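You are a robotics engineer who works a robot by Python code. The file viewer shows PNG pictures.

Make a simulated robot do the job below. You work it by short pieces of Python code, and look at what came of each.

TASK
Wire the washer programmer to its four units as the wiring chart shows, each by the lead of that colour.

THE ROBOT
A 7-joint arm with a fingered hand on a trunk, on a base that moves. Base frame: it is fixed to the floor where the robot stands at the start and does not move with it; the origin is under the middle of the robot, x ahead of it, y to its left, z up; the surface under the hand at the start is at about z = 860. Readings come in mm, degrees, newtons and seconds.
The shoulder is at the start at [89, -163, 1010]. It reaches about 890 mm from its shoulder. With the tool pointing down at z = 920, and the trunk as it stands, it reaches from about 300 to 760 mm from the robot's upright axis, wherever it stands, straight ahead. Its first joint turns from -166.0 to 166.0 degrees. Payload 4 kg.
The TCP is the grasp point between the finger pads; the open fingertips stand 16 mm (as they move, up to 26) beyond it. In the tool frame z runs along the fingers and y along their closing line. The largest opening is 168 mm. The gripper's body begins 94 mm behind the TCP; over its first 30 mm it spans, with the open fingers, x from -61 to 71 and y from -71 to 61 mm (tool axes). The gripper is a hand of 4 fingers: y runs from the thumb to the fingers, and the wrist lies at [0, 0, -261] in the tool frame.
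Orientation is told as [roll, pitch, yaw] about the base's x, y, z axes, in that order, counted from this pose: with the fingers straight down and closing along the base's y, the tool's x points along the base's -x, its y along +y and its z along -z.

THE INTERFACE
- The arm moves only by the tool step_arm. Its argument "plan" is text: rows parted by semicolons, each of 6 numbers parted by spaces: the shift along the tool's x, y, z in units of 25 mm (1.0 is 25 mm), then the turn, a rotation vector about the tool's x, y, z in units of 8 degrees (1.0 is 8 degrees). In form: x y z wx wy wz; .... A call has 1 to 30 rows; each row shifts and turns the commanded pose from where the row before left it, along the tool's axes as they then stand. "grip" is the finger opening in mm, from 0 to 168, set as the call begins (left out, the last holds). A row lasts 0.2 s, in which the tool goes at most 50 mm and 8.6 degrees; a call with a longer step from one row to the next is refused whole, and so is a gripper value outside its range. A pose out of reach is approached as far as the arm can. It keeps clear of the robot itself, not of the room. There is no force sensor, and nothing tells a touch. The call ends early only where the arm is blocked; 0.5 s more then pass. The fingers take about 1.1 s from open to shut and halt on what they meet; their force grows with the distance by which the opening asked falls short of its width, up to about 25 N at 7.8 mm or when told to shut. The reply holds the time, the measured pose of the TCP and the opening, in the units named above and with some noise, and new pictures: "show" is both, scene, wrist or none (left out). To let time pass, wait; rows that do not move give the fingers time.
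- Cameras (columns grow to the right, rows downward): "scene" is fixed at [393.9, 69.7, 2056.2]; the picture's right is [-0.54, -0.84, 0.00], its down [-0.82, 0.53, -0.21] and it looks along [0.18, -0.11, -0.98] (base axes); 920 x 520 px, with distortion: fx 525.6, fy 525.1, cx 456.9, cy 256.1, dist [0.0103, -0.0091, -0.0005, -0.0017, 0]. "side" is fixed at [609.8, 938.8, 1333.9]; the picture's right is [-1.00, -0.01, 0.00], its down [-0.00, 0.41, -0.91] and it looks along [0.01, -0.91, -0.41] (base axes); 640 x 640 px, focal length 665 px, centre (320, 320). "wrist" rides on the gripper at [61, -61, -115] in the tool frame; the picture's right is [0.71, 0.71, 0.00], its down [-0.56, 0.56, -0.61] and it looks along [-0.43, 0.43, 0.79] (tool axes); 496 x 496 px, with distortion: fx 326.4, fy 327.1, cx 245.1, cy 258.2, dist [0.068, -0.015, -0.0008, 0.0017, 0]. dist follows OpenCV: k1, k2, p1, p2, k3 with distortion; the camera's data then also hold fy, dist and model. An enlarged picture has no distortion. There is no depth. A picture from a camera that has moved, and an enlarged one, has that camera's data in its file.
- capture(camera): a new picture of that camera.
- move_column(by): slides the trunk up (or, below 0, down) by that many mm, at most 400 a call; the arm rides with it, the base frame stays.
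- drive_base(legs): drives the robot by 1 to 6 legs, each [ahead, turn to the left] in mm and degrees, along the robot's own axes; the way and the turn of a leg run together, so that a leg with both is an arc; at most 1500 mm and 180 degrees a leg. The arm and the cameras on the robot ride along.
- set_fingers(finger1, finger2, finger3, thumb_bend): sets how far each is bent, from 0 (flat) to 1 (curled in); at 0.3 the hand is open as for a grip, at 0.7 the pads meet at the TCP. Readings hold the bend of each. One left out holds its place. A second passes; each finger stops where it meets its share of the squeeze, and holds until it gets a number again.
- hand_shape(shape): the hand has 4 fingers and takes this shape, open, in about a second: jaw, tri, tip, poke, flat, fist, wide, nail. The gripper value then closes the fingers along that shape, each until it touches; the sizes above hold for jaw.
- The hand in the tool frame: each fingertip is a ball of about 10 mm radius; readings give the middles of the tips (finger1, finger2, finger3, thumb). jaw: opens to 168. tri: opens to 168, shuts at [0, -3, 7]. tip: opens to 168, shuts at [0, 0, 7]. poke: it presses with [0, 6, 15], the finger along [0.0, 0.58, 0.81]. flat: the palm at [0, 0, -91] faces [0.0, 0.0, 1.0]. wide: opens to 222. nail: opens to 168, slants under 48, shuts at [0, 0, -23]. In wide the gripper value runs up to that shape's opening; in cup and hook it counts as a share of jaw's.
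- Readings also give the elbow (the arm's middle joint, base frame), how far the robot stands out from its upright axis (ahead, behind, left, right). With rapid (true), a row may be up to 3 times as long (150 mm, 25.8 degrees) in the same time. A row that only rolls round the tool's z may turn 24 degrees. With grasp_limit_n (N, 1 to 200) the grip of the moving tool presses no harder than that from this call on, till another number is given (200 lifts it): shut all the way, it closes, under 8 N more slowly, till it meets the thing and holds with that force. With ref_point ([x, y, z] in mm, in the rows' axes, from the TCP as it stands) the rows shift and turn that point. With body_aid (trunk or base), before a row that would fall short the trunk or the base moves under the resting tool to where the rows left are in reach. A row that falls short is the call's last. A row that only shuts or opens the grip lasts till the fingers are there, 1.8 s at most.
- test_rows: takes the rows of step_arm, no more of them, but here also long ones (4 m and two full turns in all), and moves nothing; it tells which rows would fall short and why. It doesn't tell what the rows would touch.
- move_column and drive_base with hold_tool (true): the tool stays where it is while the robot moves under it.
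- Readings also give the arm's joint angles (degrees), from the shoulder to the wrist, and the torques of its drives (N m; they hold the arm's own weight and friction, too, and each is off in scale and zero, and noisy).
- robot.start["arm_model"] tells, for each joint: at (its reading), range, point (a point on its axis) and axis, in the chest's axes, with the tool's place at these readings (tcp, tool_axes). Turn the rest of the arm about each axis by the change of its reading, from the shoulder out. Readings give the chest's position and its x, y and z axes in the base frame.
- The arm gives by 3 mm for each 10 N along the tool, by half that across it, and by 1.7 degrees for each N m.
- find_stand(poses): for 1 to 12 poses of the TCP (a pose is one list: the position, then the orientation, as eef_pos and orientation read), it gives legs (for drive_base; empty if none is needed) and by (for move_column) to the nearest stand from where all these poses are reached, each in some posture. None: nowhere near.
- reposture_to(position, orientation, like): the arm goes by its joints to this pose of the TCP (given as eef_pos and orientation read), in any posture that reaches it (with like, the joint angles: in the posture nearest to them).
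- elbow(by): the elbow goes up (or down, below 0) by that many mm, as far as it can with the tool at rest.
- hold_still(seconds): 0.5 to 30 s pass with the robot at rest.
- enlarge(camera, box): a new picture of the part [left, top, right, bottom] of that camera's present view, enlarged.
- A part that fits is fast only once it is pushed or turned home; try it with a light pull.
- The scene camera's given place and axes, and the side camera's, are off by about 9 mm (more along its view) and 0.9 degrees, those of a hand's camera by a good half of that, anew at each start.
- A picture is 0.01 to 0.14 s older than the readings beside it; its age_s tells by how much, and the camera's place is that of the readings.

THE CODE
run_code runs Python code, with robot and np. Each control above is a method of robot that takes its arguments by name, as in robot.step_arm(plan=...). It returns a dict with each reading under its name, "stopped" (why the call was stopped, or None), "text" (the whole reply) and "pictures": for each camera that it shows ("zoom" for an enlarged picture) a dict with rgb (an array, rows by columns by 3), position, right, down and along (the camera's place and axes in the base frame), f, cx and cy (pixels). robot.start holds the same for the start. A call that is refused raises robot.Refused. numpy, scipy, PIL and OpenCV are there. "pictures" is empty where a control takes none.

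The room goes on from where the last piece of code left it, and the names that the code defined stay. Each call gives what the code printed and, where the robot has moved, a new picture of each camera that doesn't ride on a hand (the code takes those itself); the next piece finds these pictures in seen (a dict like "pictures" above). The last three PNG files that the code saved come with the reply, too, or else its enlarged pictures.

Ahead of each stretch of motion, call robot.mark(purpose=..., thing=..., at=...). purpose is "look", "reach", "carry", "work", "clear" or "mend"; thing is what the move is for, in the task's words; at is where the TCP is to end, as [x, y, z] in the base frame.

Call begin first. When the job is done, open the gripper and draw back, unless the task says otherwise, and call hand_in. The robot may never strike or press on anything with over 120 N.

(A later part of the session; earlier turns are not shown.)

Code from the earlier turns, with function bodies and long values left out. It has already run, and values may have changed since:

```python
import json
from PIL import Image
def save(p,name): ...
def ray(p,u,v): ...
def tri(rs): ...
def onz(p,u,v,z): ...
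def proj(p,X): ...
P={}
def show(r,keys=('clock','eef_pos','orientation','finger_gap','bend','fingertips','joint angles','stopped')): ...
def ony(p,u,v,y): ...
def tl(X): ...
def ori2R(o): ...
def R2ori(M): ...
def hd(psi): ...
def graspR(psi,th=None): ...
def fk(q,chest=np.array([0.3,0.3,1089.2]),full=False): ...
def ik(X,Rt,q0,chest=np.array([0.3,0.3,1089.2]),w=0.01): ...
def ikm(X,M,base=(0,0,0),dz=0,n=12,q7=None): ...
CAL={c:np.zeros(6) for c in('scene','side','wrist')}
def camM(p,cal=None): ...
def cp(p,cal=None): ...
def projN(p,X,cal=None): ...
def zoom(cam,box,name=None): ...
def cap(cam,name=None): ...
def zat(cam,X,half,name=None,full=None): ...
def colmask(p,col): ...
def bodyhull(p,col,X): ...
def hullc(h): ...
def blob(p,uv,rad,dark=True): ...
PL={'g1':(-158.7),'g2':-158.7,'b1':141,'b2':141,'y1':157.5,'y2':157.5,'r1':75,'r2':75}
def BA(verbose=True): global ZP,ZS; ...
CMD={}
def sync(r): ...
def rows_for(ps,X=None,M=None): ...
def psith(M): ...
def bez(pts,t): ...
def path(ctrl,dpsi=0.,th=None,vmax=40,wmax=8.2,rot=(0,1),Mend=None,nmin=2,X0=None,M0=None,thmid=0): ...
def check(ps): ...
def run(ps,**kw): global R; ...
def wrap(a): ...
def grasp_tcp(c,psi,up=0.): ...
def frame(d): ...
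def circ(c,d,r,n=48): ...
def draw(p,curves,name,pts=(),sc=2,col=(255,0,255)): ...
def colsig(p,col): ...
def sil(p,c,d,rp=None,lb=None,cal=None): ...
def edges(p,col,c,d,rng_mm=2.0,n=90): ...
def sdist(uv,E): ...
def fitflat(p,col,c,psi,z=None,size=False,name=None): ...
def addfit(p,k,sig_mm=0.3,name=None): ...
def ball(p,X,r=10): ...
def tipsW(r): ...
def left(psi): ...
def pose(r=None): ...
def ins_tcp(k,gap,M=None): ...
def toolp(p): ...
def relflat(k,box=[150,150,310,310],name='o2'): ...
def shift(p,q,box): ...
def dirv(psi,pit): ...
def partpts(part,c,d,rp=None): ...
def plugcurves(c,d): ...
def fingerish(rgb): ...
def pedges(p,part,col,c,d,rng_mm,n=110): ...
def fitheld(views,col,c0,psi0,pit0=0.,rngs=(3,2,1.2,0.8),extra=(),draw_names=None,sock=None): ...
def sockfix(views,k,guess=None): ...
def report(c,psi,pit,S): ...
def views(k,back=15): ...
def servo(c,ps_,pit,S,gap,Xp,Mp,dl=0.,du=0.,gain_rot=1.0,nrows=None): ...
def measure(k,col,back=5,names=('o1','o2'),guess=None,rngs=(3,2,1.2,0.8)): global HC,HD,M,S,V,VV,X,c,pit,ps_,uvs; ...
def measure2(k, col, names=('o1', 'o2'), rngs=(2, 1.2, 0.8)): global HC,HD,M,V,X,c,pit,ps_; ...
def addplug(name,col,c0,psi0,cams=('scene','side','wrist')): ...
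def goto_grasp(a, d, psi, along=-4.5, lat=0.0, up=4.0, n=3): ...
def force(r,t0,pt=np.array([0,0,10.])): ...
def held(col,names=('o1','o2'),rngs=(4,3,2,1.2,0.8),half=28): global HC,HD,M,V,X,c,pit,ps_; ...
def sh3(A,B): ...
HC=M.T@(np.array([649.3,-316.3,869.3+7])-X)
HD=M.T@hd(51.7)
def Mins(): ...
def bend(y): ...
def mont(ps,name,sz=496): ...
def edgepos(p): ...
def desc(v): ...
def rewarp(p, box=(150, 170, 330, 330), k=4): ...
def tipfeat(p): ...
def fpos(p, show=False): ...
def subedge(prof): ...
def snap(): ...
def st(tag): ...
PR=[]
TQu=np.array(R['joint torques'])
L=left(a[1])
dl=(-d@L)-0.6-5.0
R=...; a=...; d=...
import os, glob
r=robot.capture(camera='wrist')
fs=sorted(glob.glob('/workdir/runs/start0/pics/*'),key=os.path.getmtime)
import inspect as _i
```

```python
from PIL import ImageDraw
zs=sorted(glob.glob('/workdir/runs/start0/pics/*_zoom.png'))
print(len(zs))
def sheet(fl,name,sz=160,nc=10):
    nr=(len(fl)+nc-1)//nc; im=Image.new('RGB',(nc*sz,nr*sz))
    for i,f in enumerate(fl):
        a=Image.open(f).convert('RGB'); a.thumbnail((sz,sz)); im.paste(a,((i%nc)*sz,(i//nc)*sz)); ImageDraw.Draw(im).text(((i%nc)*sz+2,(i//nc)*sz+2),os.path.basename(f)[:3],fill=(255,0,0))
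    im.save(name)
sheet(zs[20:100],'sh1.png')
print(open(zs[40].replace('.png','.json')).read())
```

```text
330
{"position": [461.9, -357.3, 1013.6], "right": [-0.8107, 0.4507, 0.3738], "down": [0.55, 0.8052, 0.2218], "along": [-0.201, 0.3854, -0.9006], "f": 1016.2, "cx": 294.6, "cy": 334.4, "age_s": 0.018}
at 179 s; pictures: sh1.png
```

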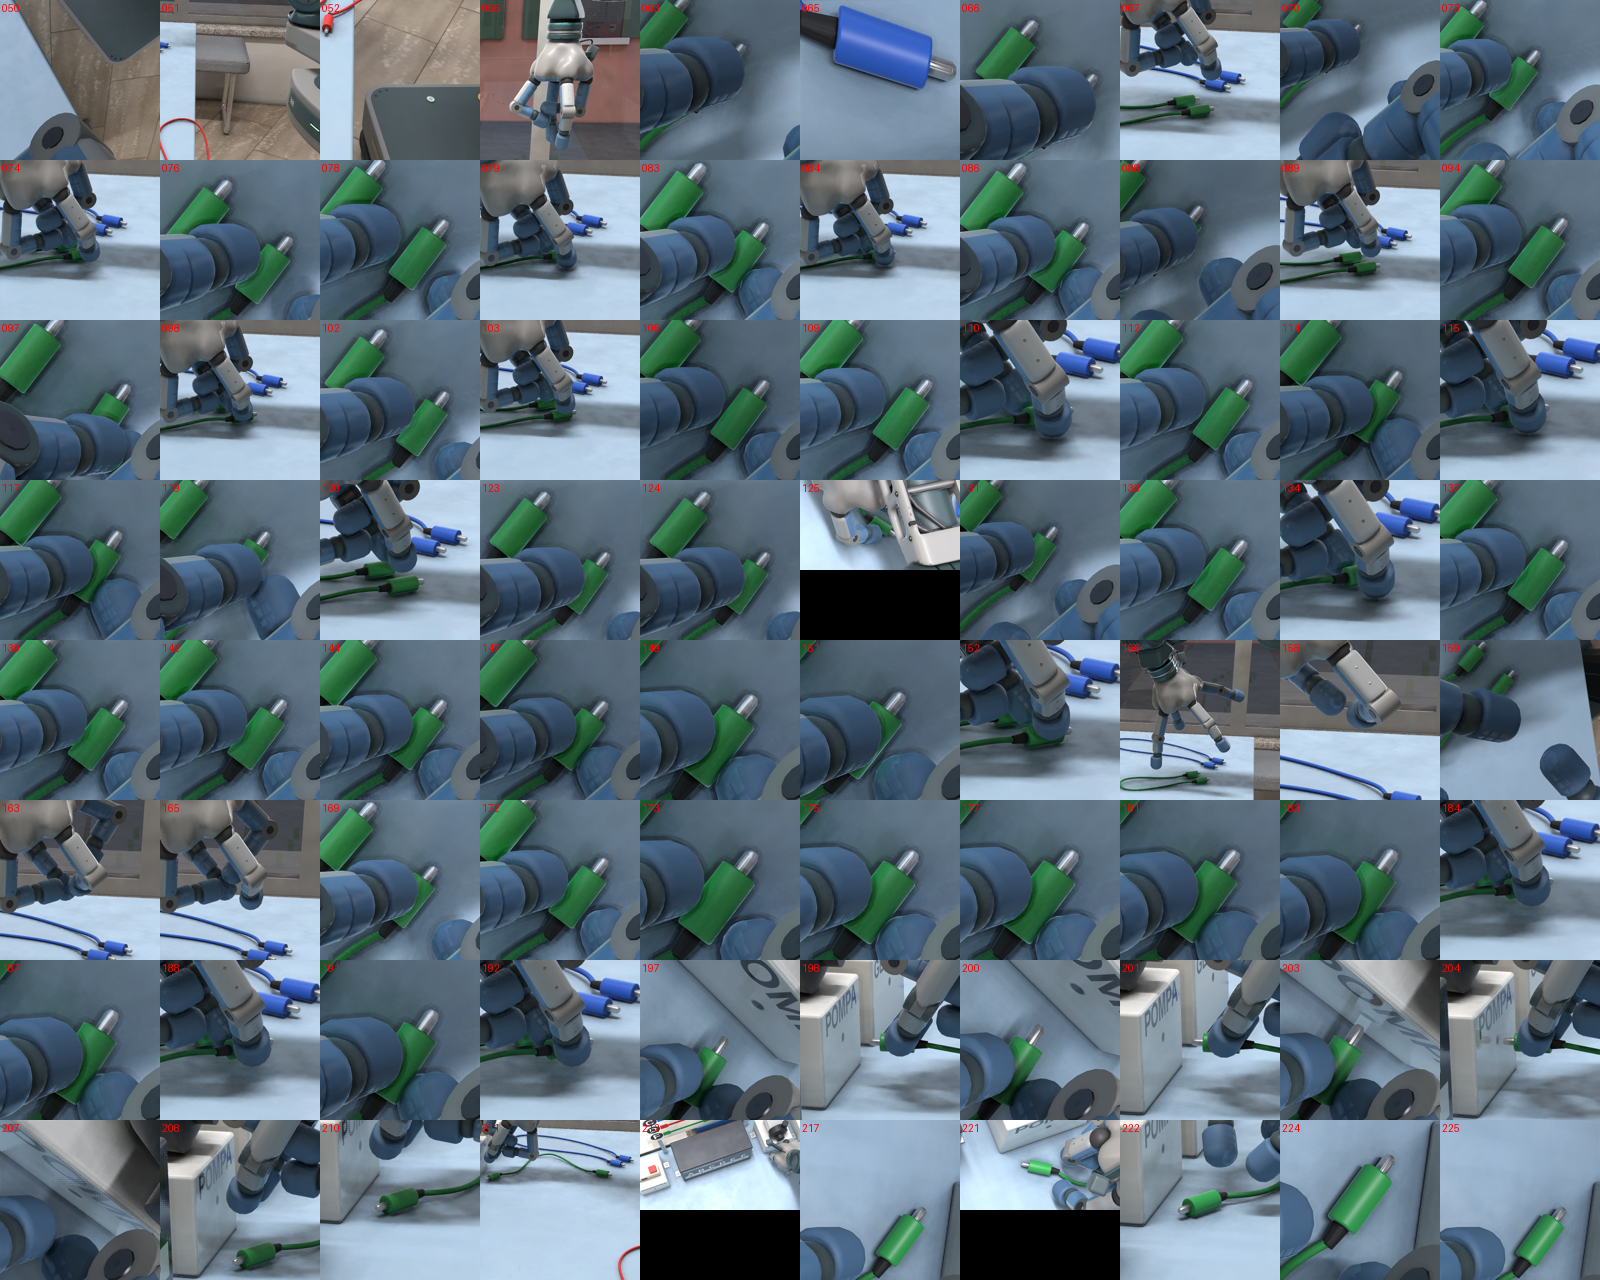

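```python
pp='/workdir/runs/start0/pics/%03d_zoom.png'
sheet([pp%i for i in [183,187,191,197,184,188,192,198]],'sh1.png',sz=480,nc=4)
sheet([pp%i for i in [200,203,207,211,201,204,208,210]],'sh2.png',sz=480,nc=4)
sheet([pp%i for i in [55,156,158,159,163,165]],'sh3.png',sz=560,nc=3)
```

```text
at 179 s; pictures: sh1.png, sh2.png, sh3.png
```

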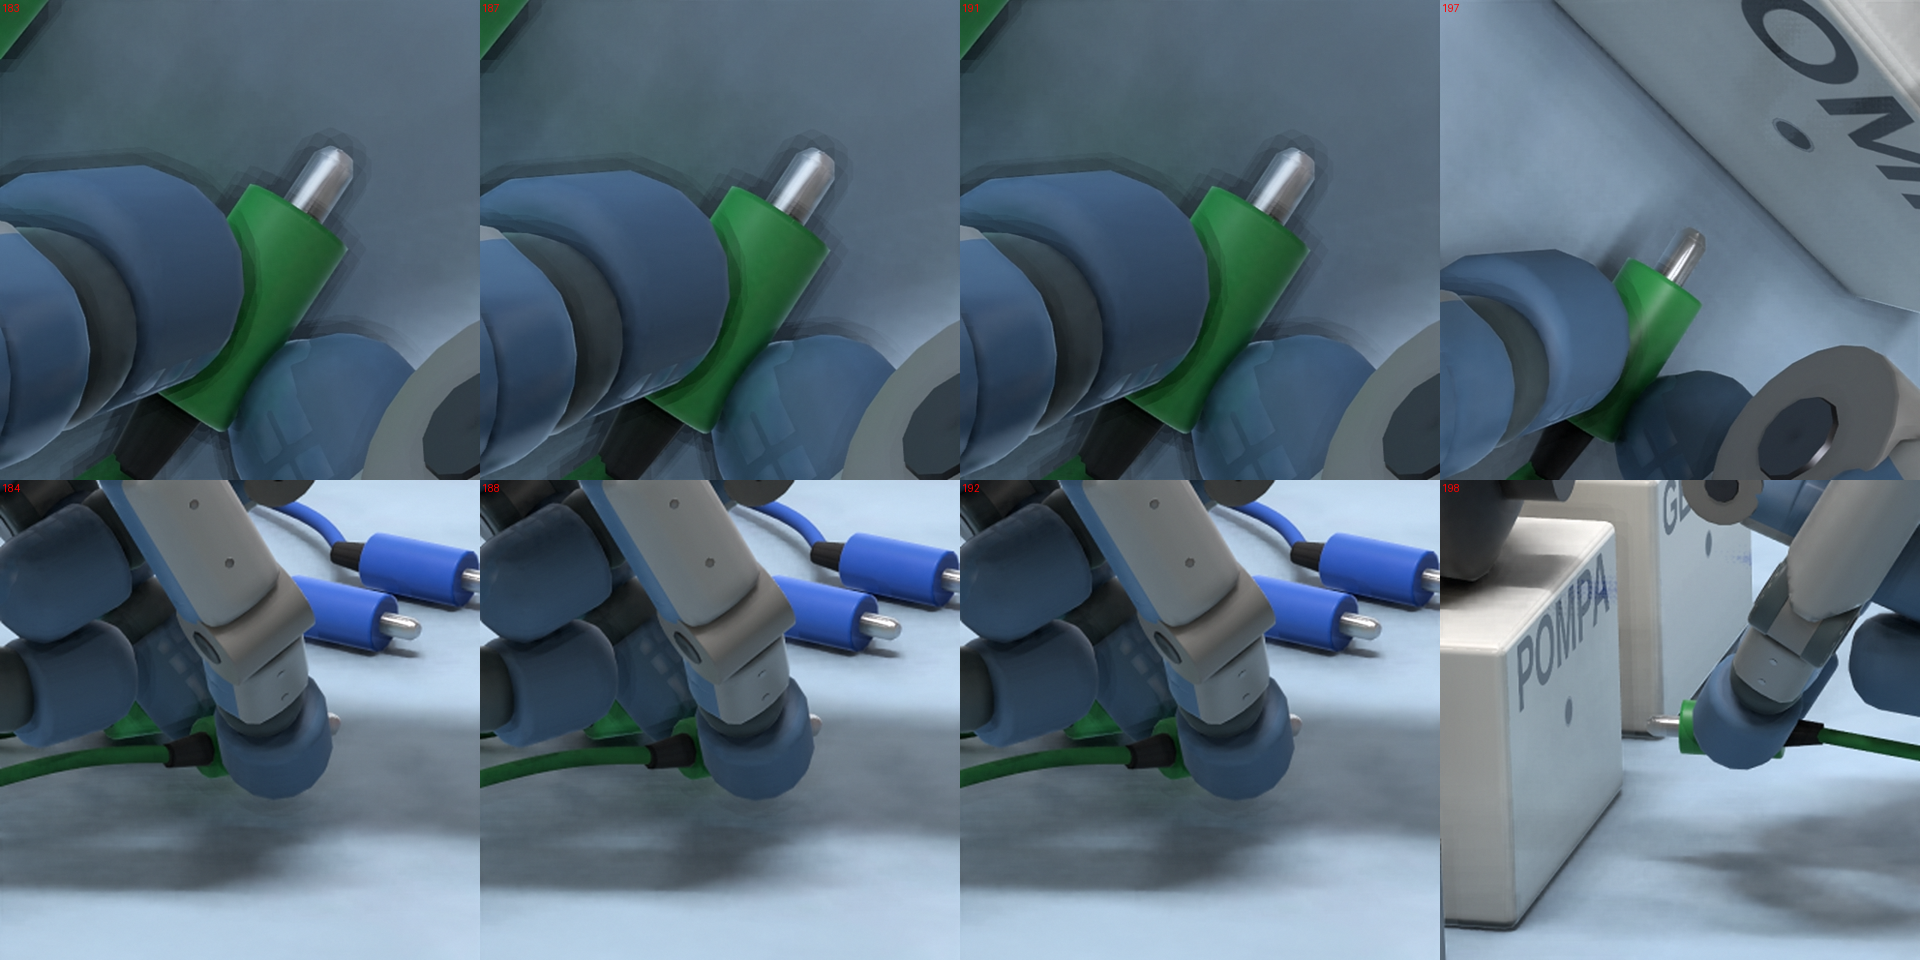

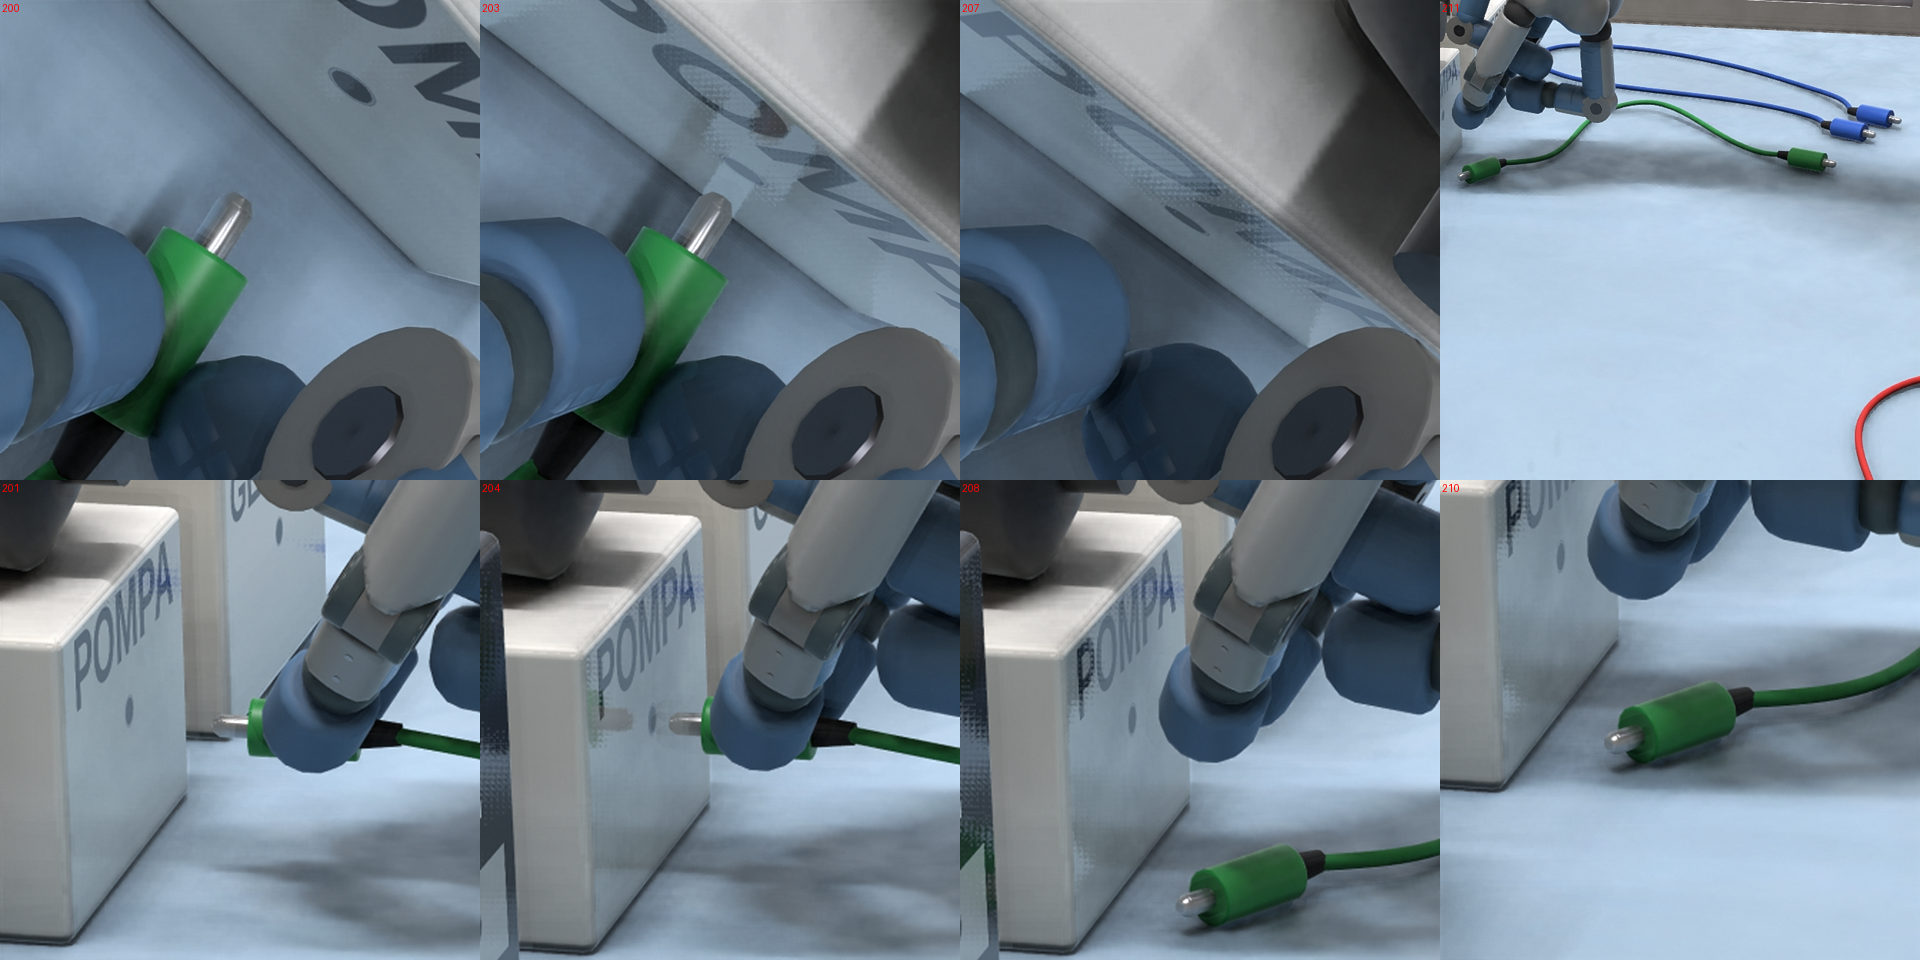

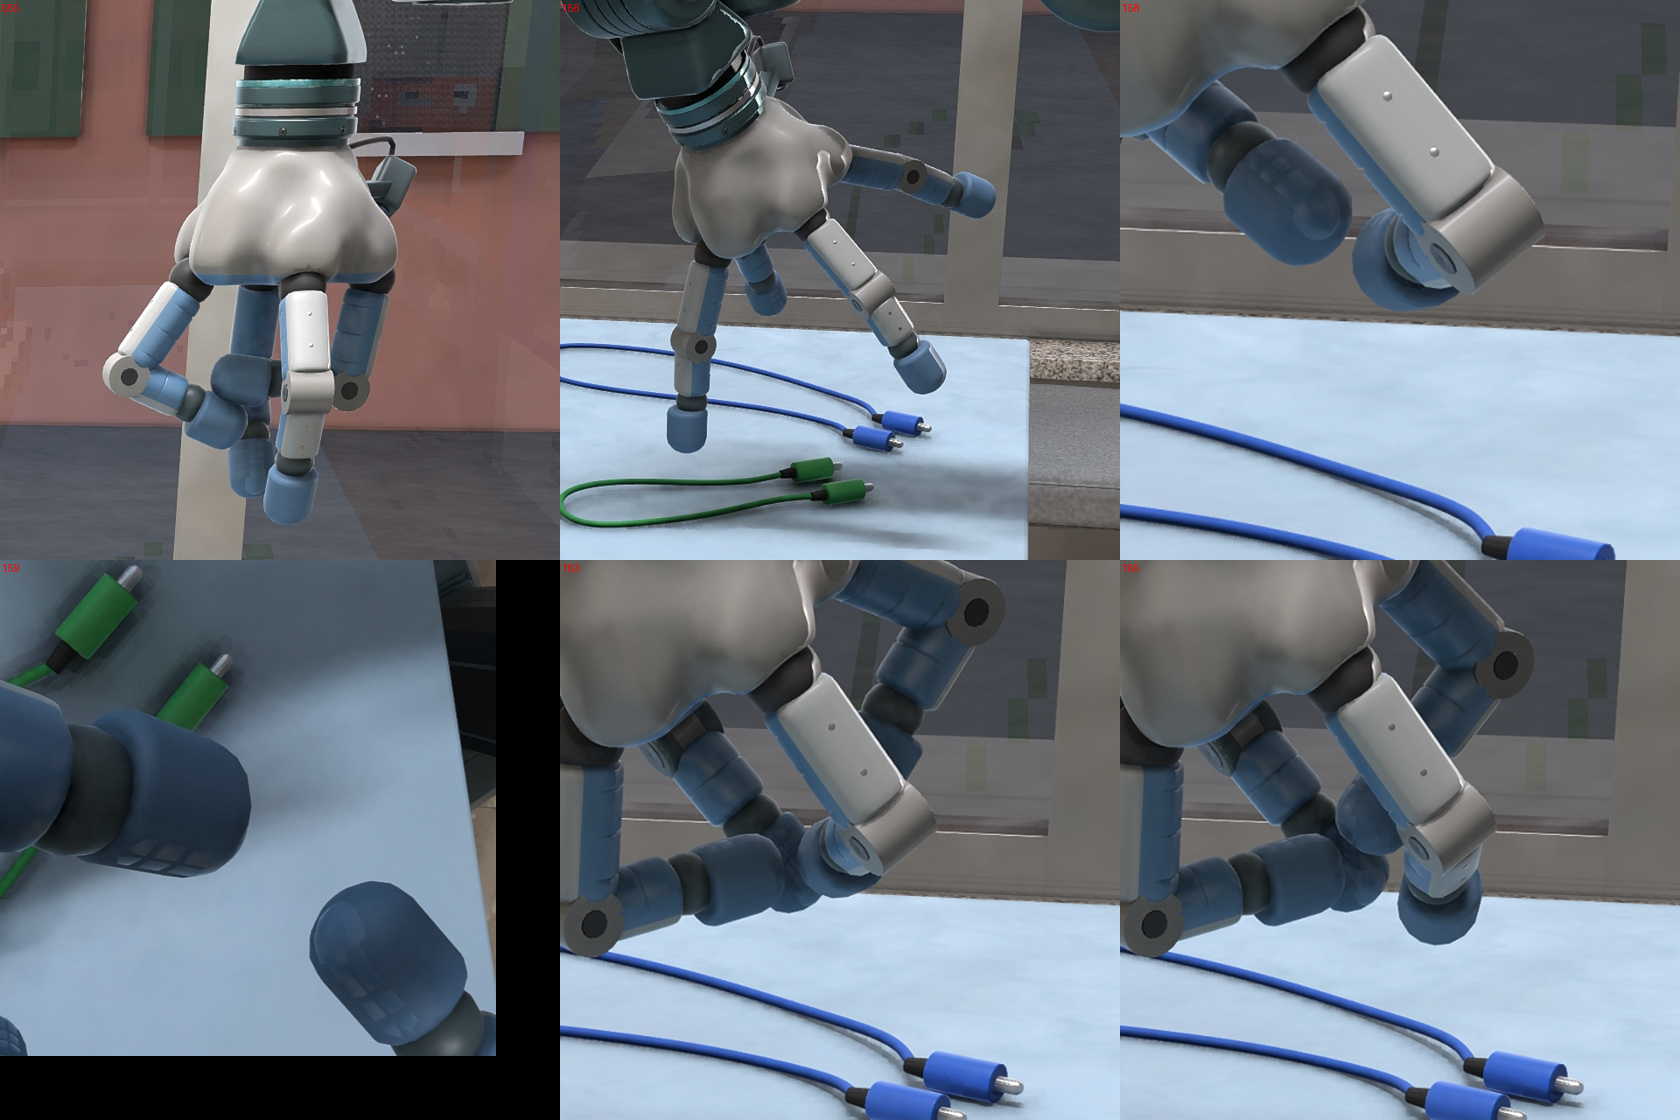

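```python
side=[];wr=[]
for f in zs:
    j=json.load(open(f.replace('.png','.json'))); i=int(os.path.basename(f)[:3])
    if i>225:
        (side if abs(j['position'][1]-938.8)<1 else wr).append(f)
print(len(side),len(wr))
sheet(side[:48],'sh1.png',sz=240,nc=8); sheet(side[48:96],'sh2.png',sz=240,nc=8)
print(open('/workdir/runs/start0/printed.txt').read()[:300])
```

```text
102 128
at 179 s; pictures: sh1.png, sh2.png
```

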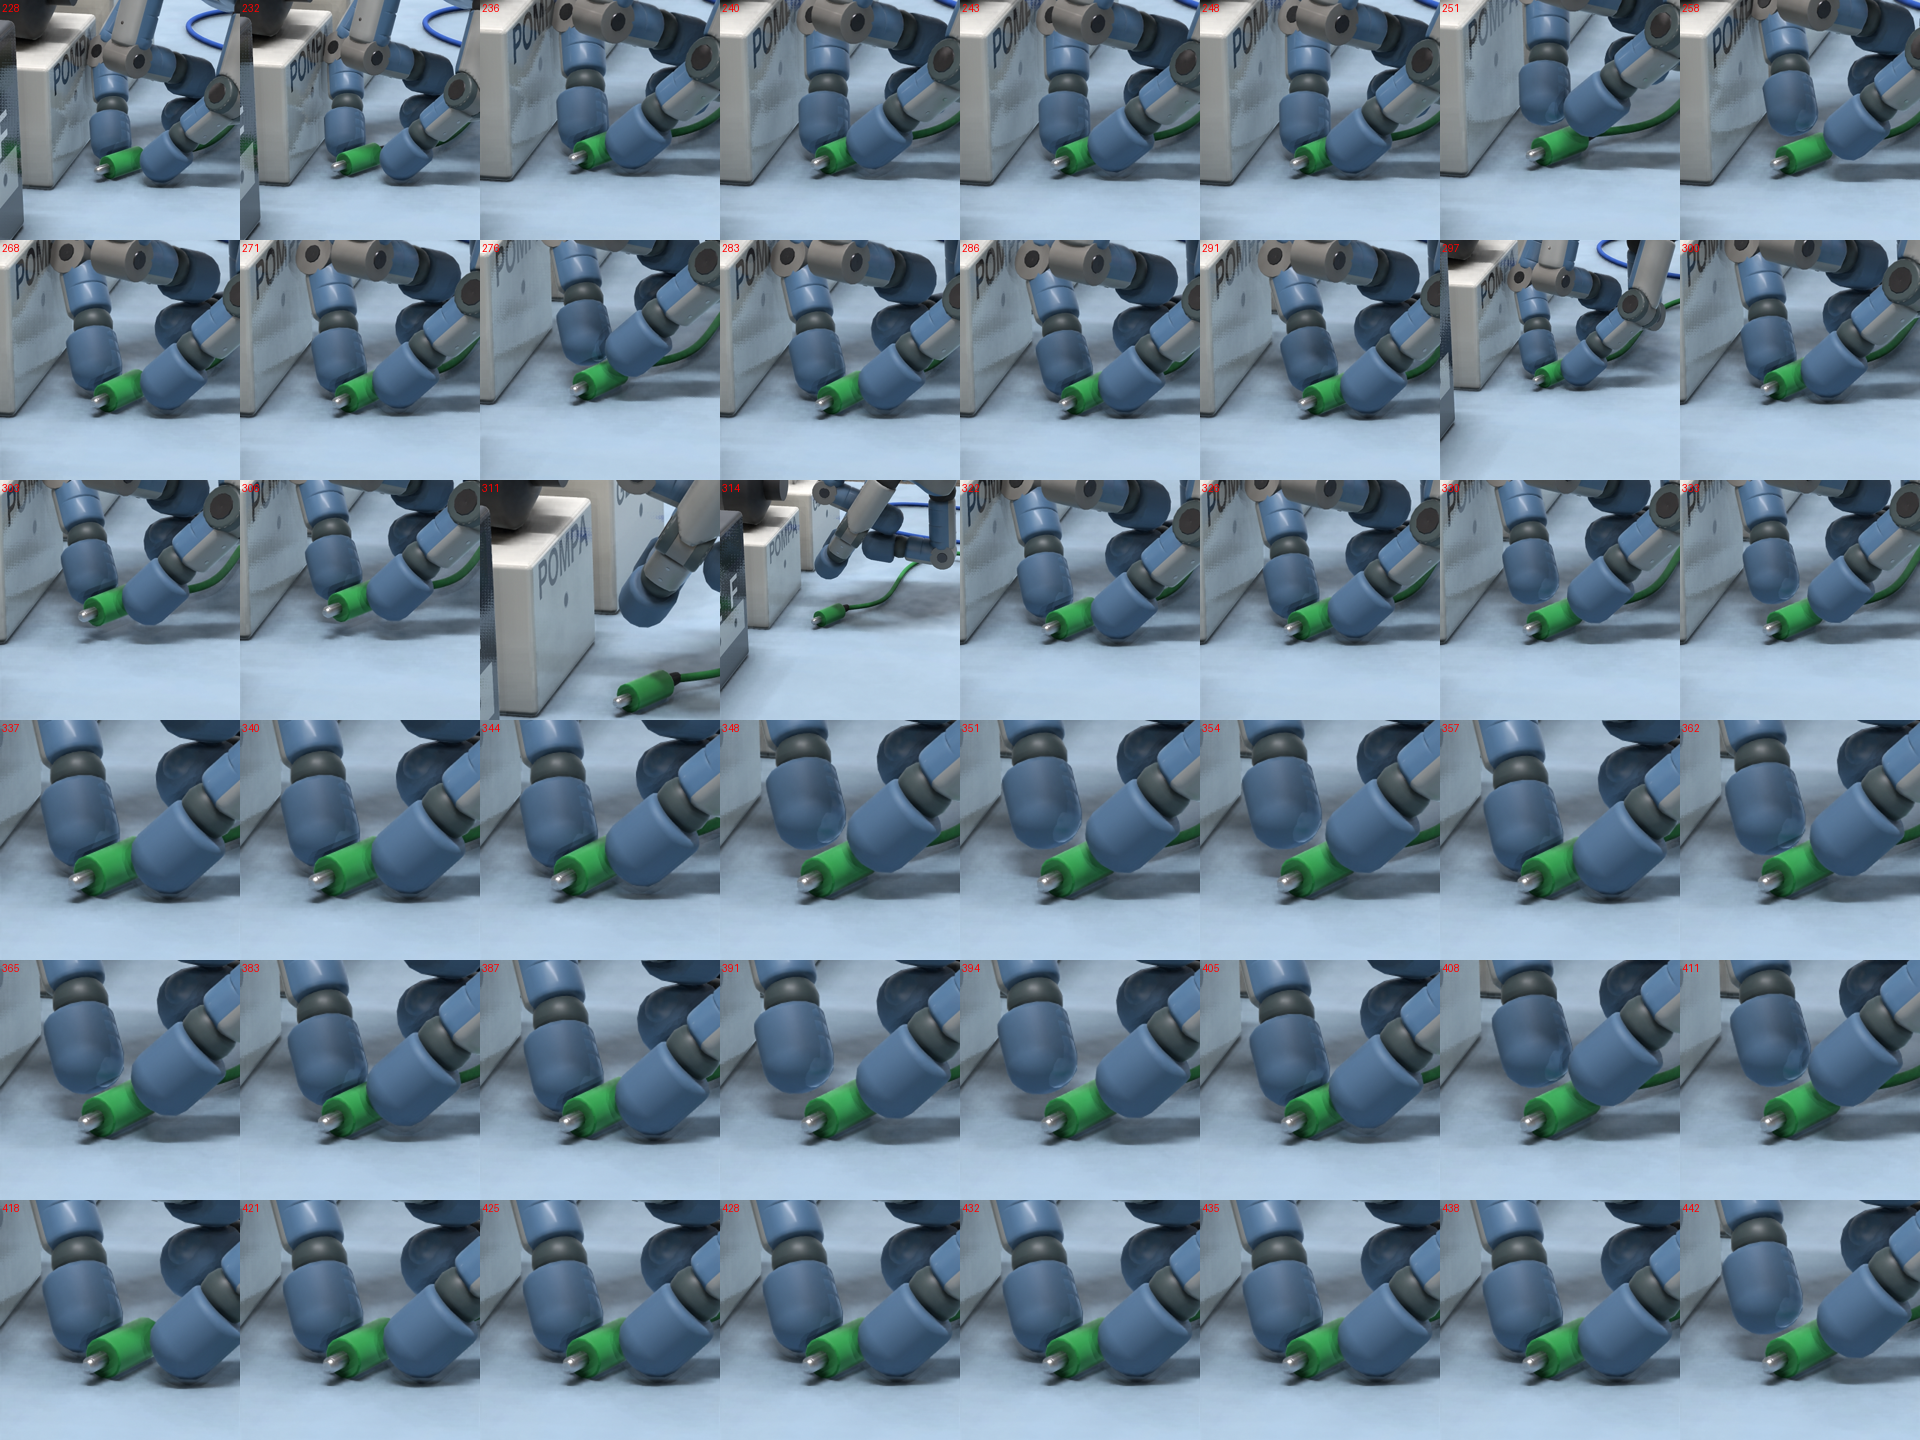

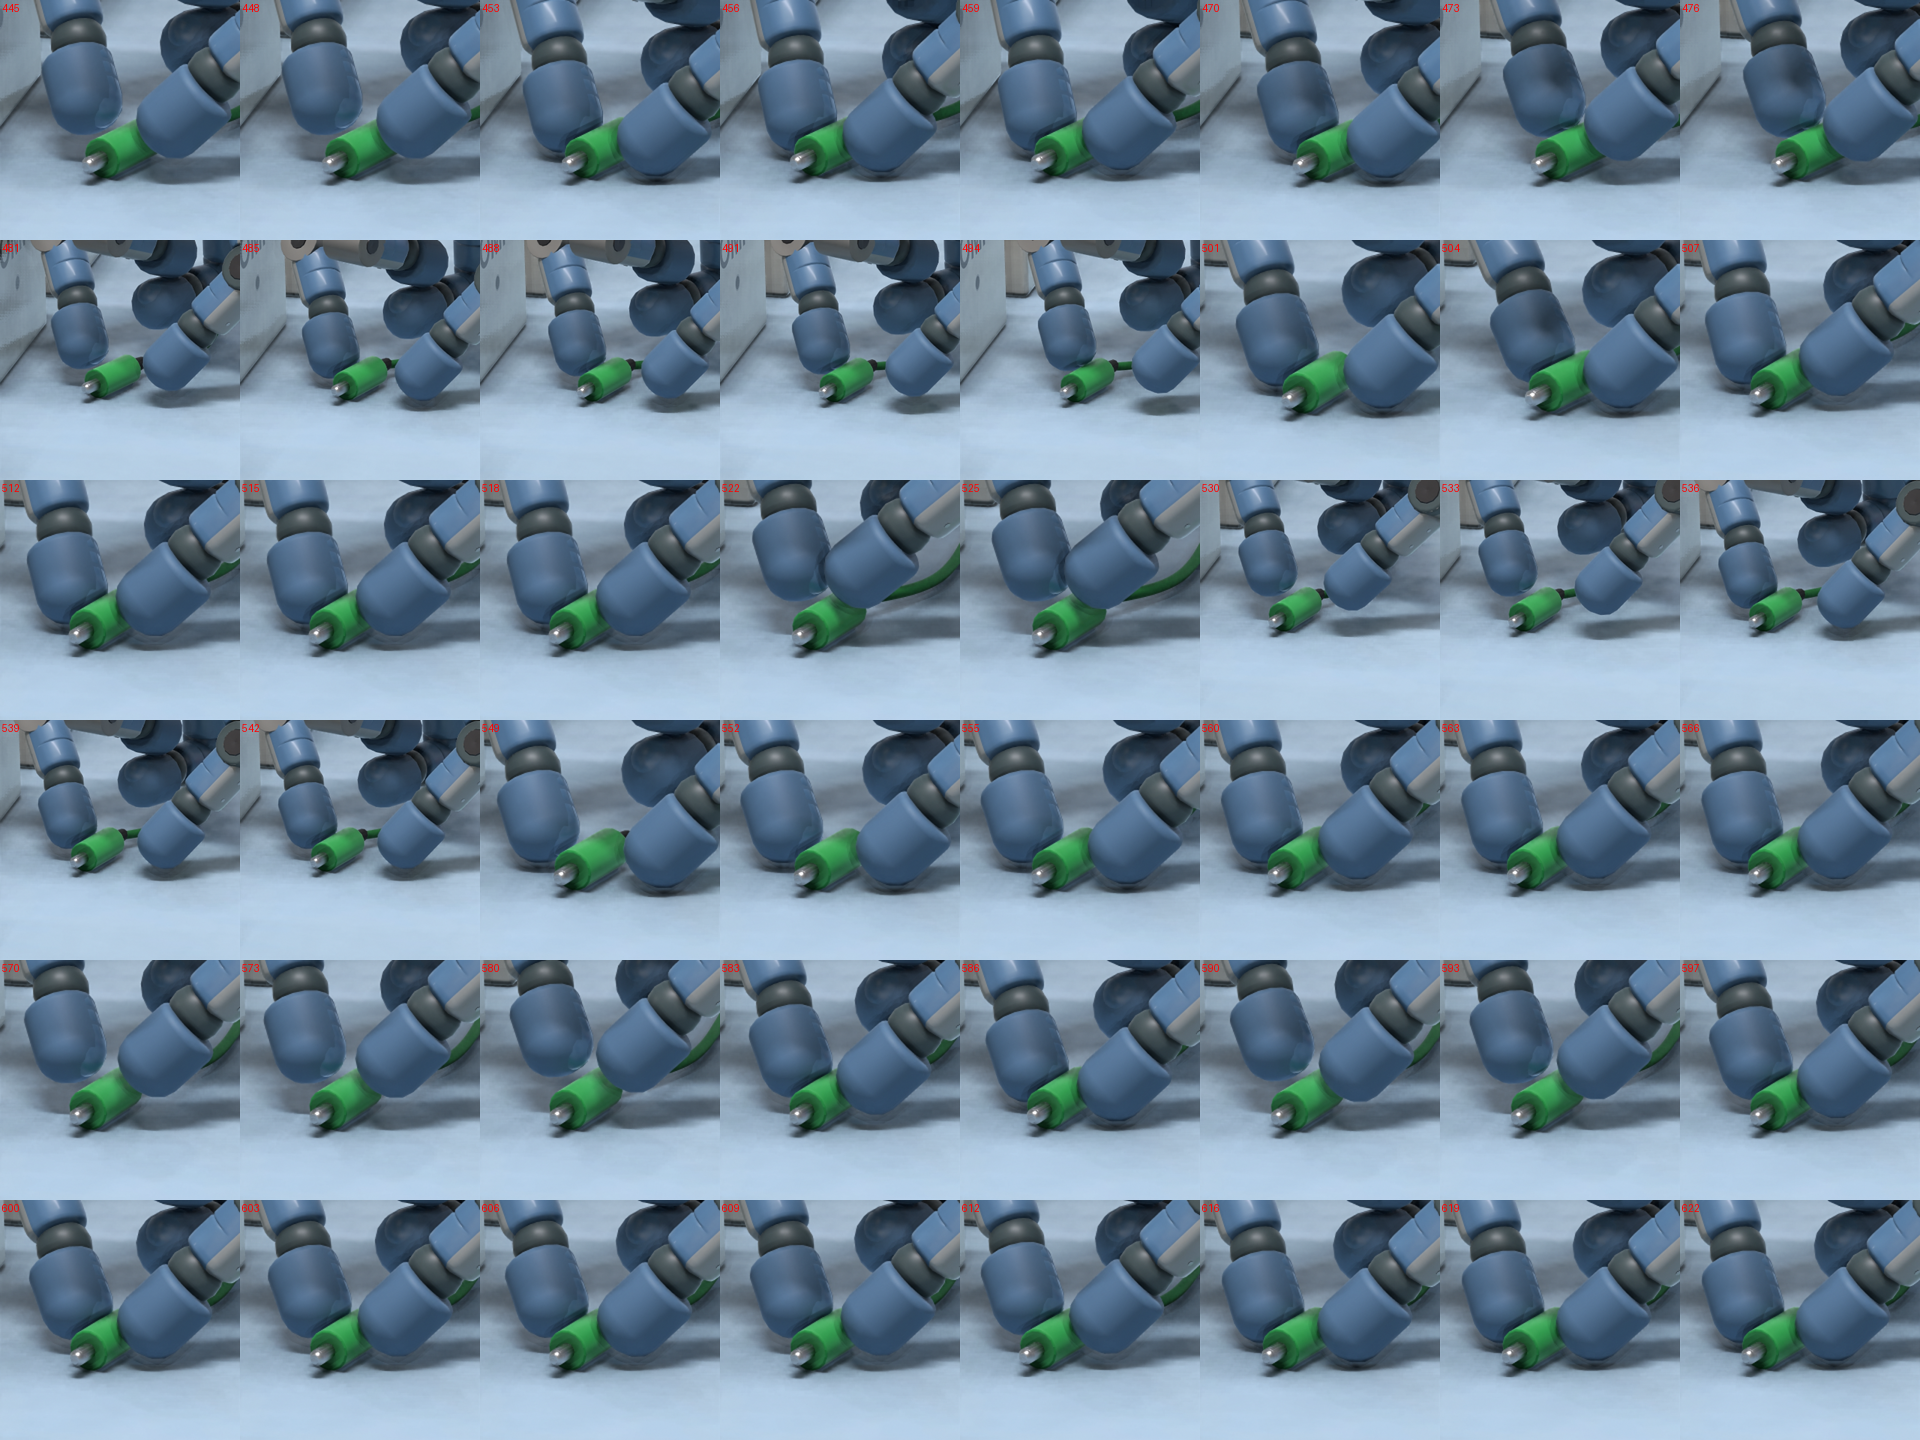

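```python
def enh(a,lo=20,hi=170):
    return np.clip((np.array(a).astype(float)-lo)/(hi-lo)*255,0,255).astype(np.uint8)
ims=[Image.fromarray(enh(Image.open(pp%i).convert('RGB'),40,200)).resize((640,640)) for i in [351,590,580]]
ims+=[Image.fromarray(enh(Image.open(pp%i).convert('RGB'),20,140)).resize((640,640)) for i in [159,183]]
w=zoom('wrist',[225,215,308,298]); ims.append(Image.fromarray(enh(w['rgb'],20,140)).resize((640,640)))
im=Image.new('RGB',(1920,1280))
for i,a in enumerate(ims): im.paste(a,((i%3)*640,(i//3)*640))
im.save('sh1.png')
```

```text
at 179 s; pictures: sh1.png
```

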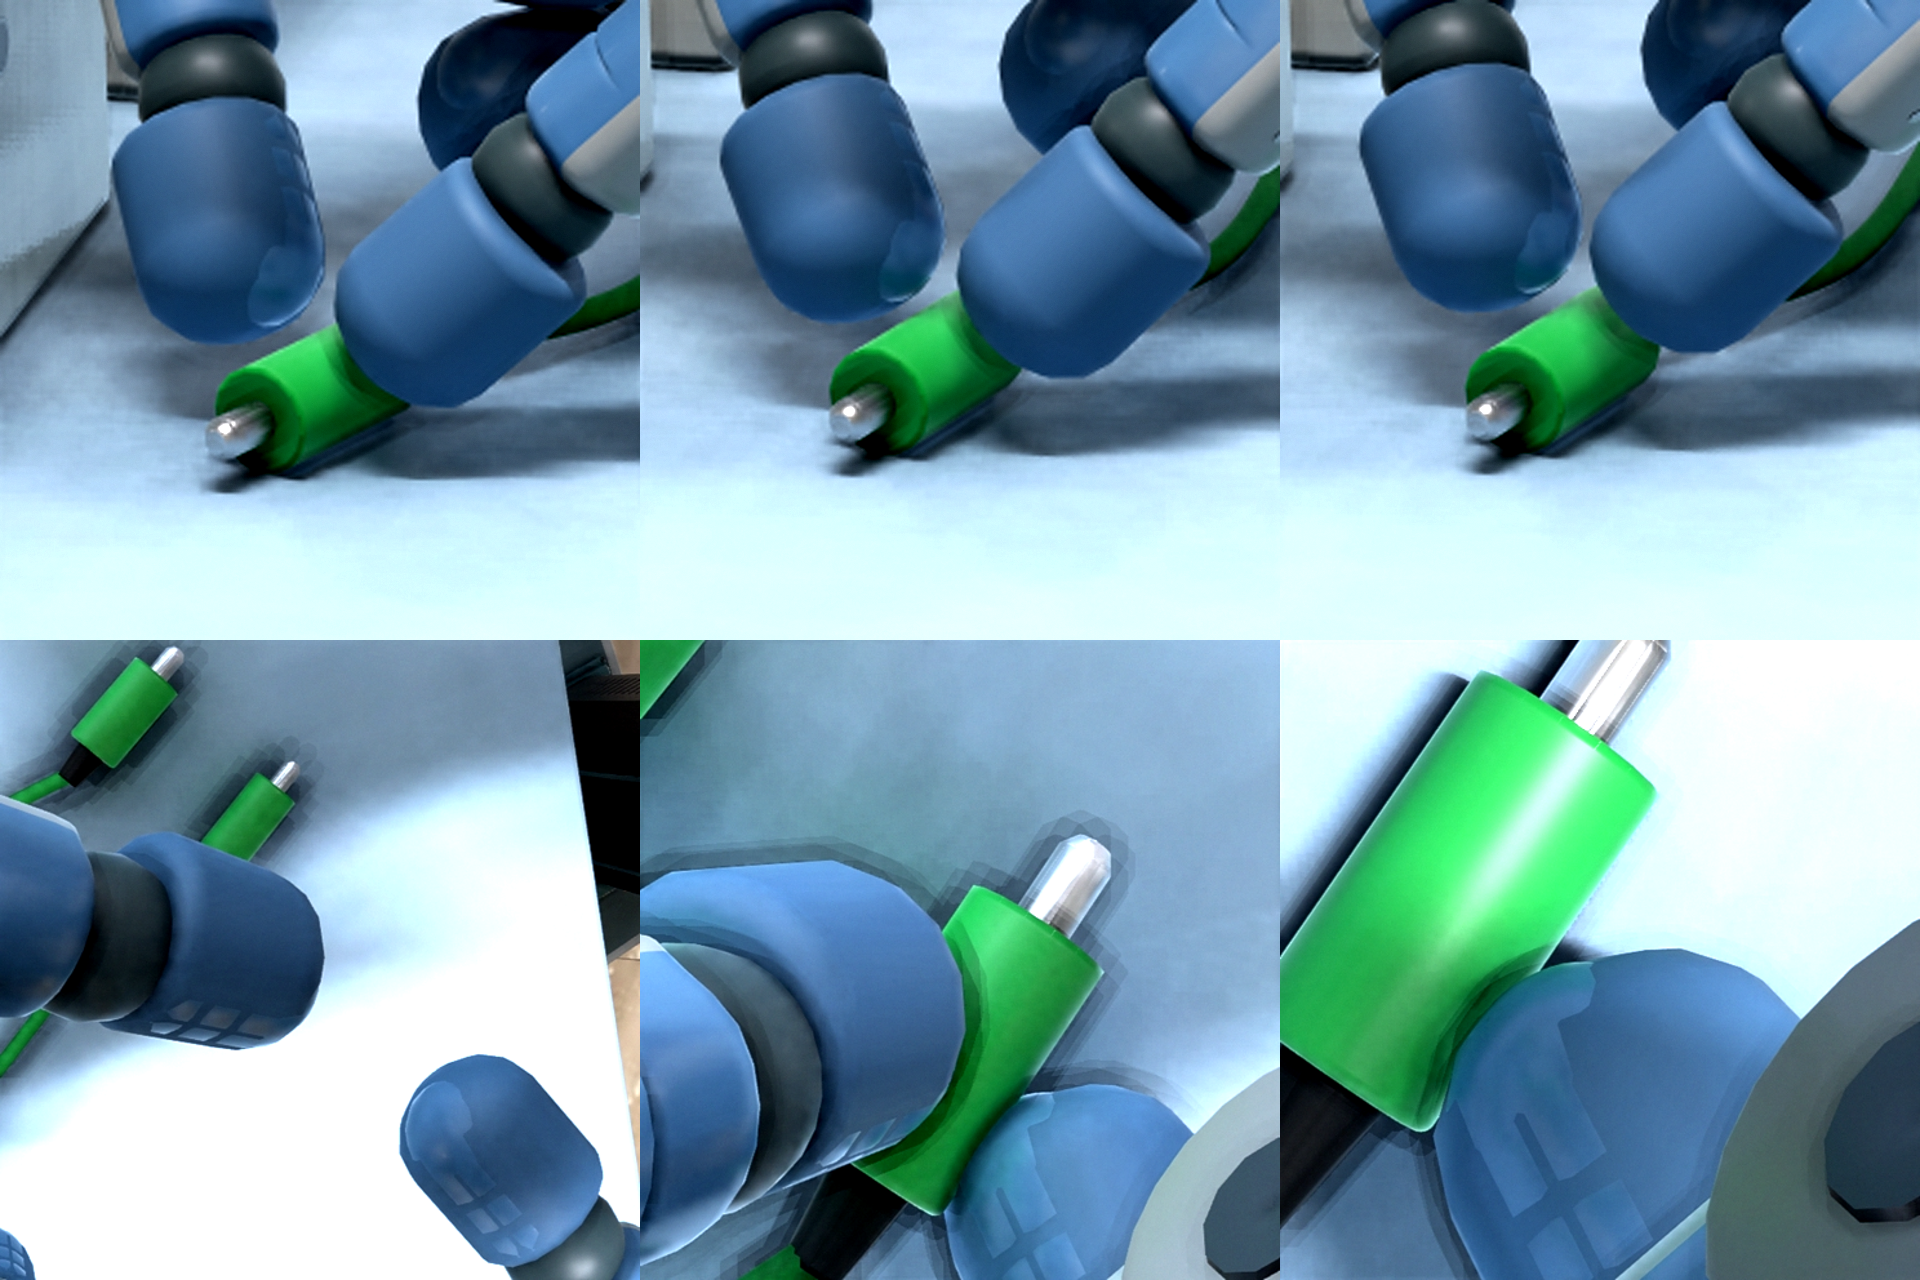

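```python
sel=[f for f in zs if 296<=int(os.path.basename(f)[:3])<=311]
print([os.path.basename(f) for f in sel])
for f in sel:
    j=json.load(open(f.replace('.png','.json'))); print(os.path.basename(f),j['position'],j['age_s'])
sheet(sel,'sh1.png',sz=480,nc=4)
```

```text
['296_zoom.png', '297_zoom.png', '298_zoom.png', '300_zoom.png', '302_zoom.png', '303_zoom.png', '305_zoom.png', '306_zoom.png', '310_zoom.png', '311_zoom.png']
296_zoom.png [591.9, -291.6, 1008.6] 0.02
297_zoom.png [609.8, 938.8, 1333.9] 0.014
298_zoom.png [591.9, -291.6, 1008.6] 0.02
300_zoom.png [609.8, 938.8, 1333.9] 0.014
302_zoom.png [593.6, -291.6, 1016.5] 0.037
303_zoom.png [609.8, 938.8, 1333.9] 0.032
305_zoom.png [593.6, -291.6, 1016.5] 0.037
306_zoom.png [609.8, 938.8, 1333.9] 0.032
310_zoom.png [642.9, -282.9, 1043.5] 0.038
311_zoom.png [609.8, 938.8, 1333.9] 0.032
at 179 s; pictures: sh1.png
```

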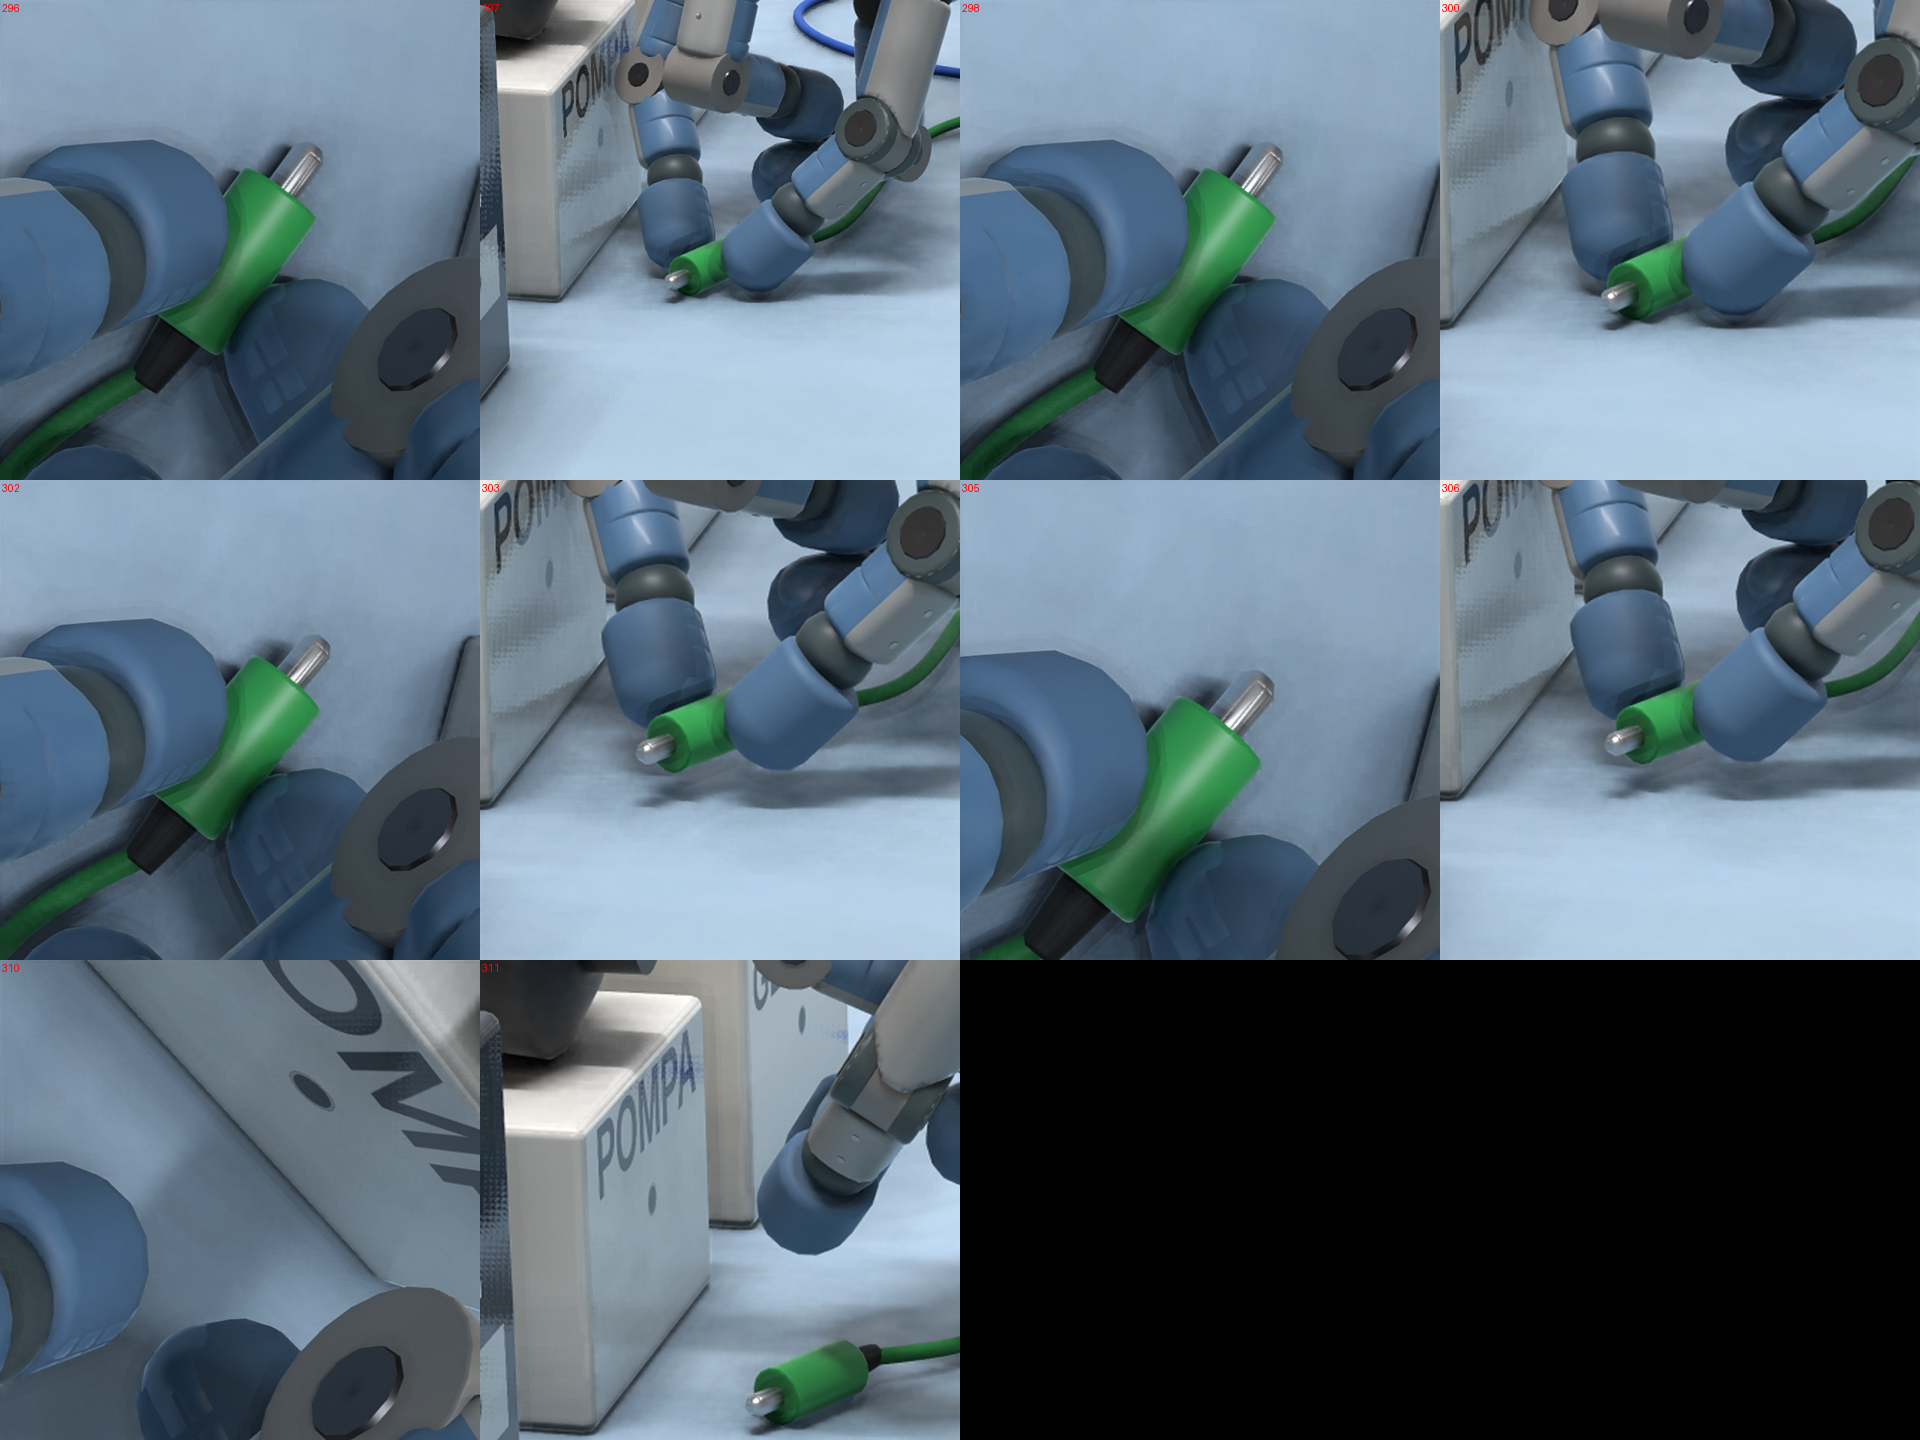

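```python
def loadp(i):
    j=json.load(open((pp%i).replace('.png','.json'))); j['rgb']=np.array(Image.open(pp%i).convert('RGB')); return j
print(CAL)
for i in [181,183,197,200,203,298,302]:
    p=loadp(i); X,M=toolp(p); print(i,X,psith(M),'pinch',X+M@np.array([0,0,7.]),p['rgb'].shape,p['f'])
print(HC,HD)
```

```text
{'scene': array([ 0.01, -0.  ,  0.  ,  0.7 , -1.8 ,  8.28]), 'side': array([ 0.  , -0.  ,  0.02, -1.2 ,  0.41,  3.29]), 'wrist': array([-0.  , -0.01,  0.  ,  0.68, -7.01,  3.98])}
181 [ 429.27 -300.25  880.52] (np.float64(-157.8987933049052), np.float64(32.12514108538519)) pinch [ 425.83 -301.66  874.59] (496, 496, 3) 1353.0
183 [ 430.18 -299.92  887.23] (np.float64(-157.93667919181195), np.float64(32.1342392459773)) pinch [ 426.74 -301.33  881.3 ] (496, 496, 3) 1353.0
197 [ 636.94 -340.11  913.09] (np.float64(-12.556370655543196), np.float64(31.791663301203425)) pinch [ 640.53 -340.94  907.14] (496, 496, 3) 1018.3
200 [ 636.94 -340.11  913.09] (np.float64(-12.556370655543196), np.float64(31.791663301203425)) pinch [ 640.53 -340.94  907.14] (496, 496, 3) 1163.4
203 [ 654.68 -342.68  914.4 ] (np.float64(-17.24100407715346), np.float64(30.501050657092758)) pinch [ 658.07 -343.74  908.37] (496, 496, 3) 1163.4
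298 [ 645.24 -323.43  878.95] (np.float64(51.24953357666935), np.float64(31.71563379988752)) pinch [ 647.56 -320.57  873.  ] (496, 496, 3) 1016.2
302 [ 646.32 -323.13  886.52] (np.float64(51.14733239975469), np.float64(31.693204833375248)) pinch [ 648.62 -320.26  880.57] (496, 496, 3) 1016.2
[-5.31 -0.83 18.71] [0.41 0.   0.91]
at 179 s; pictures: none, as the robot has not moved
```

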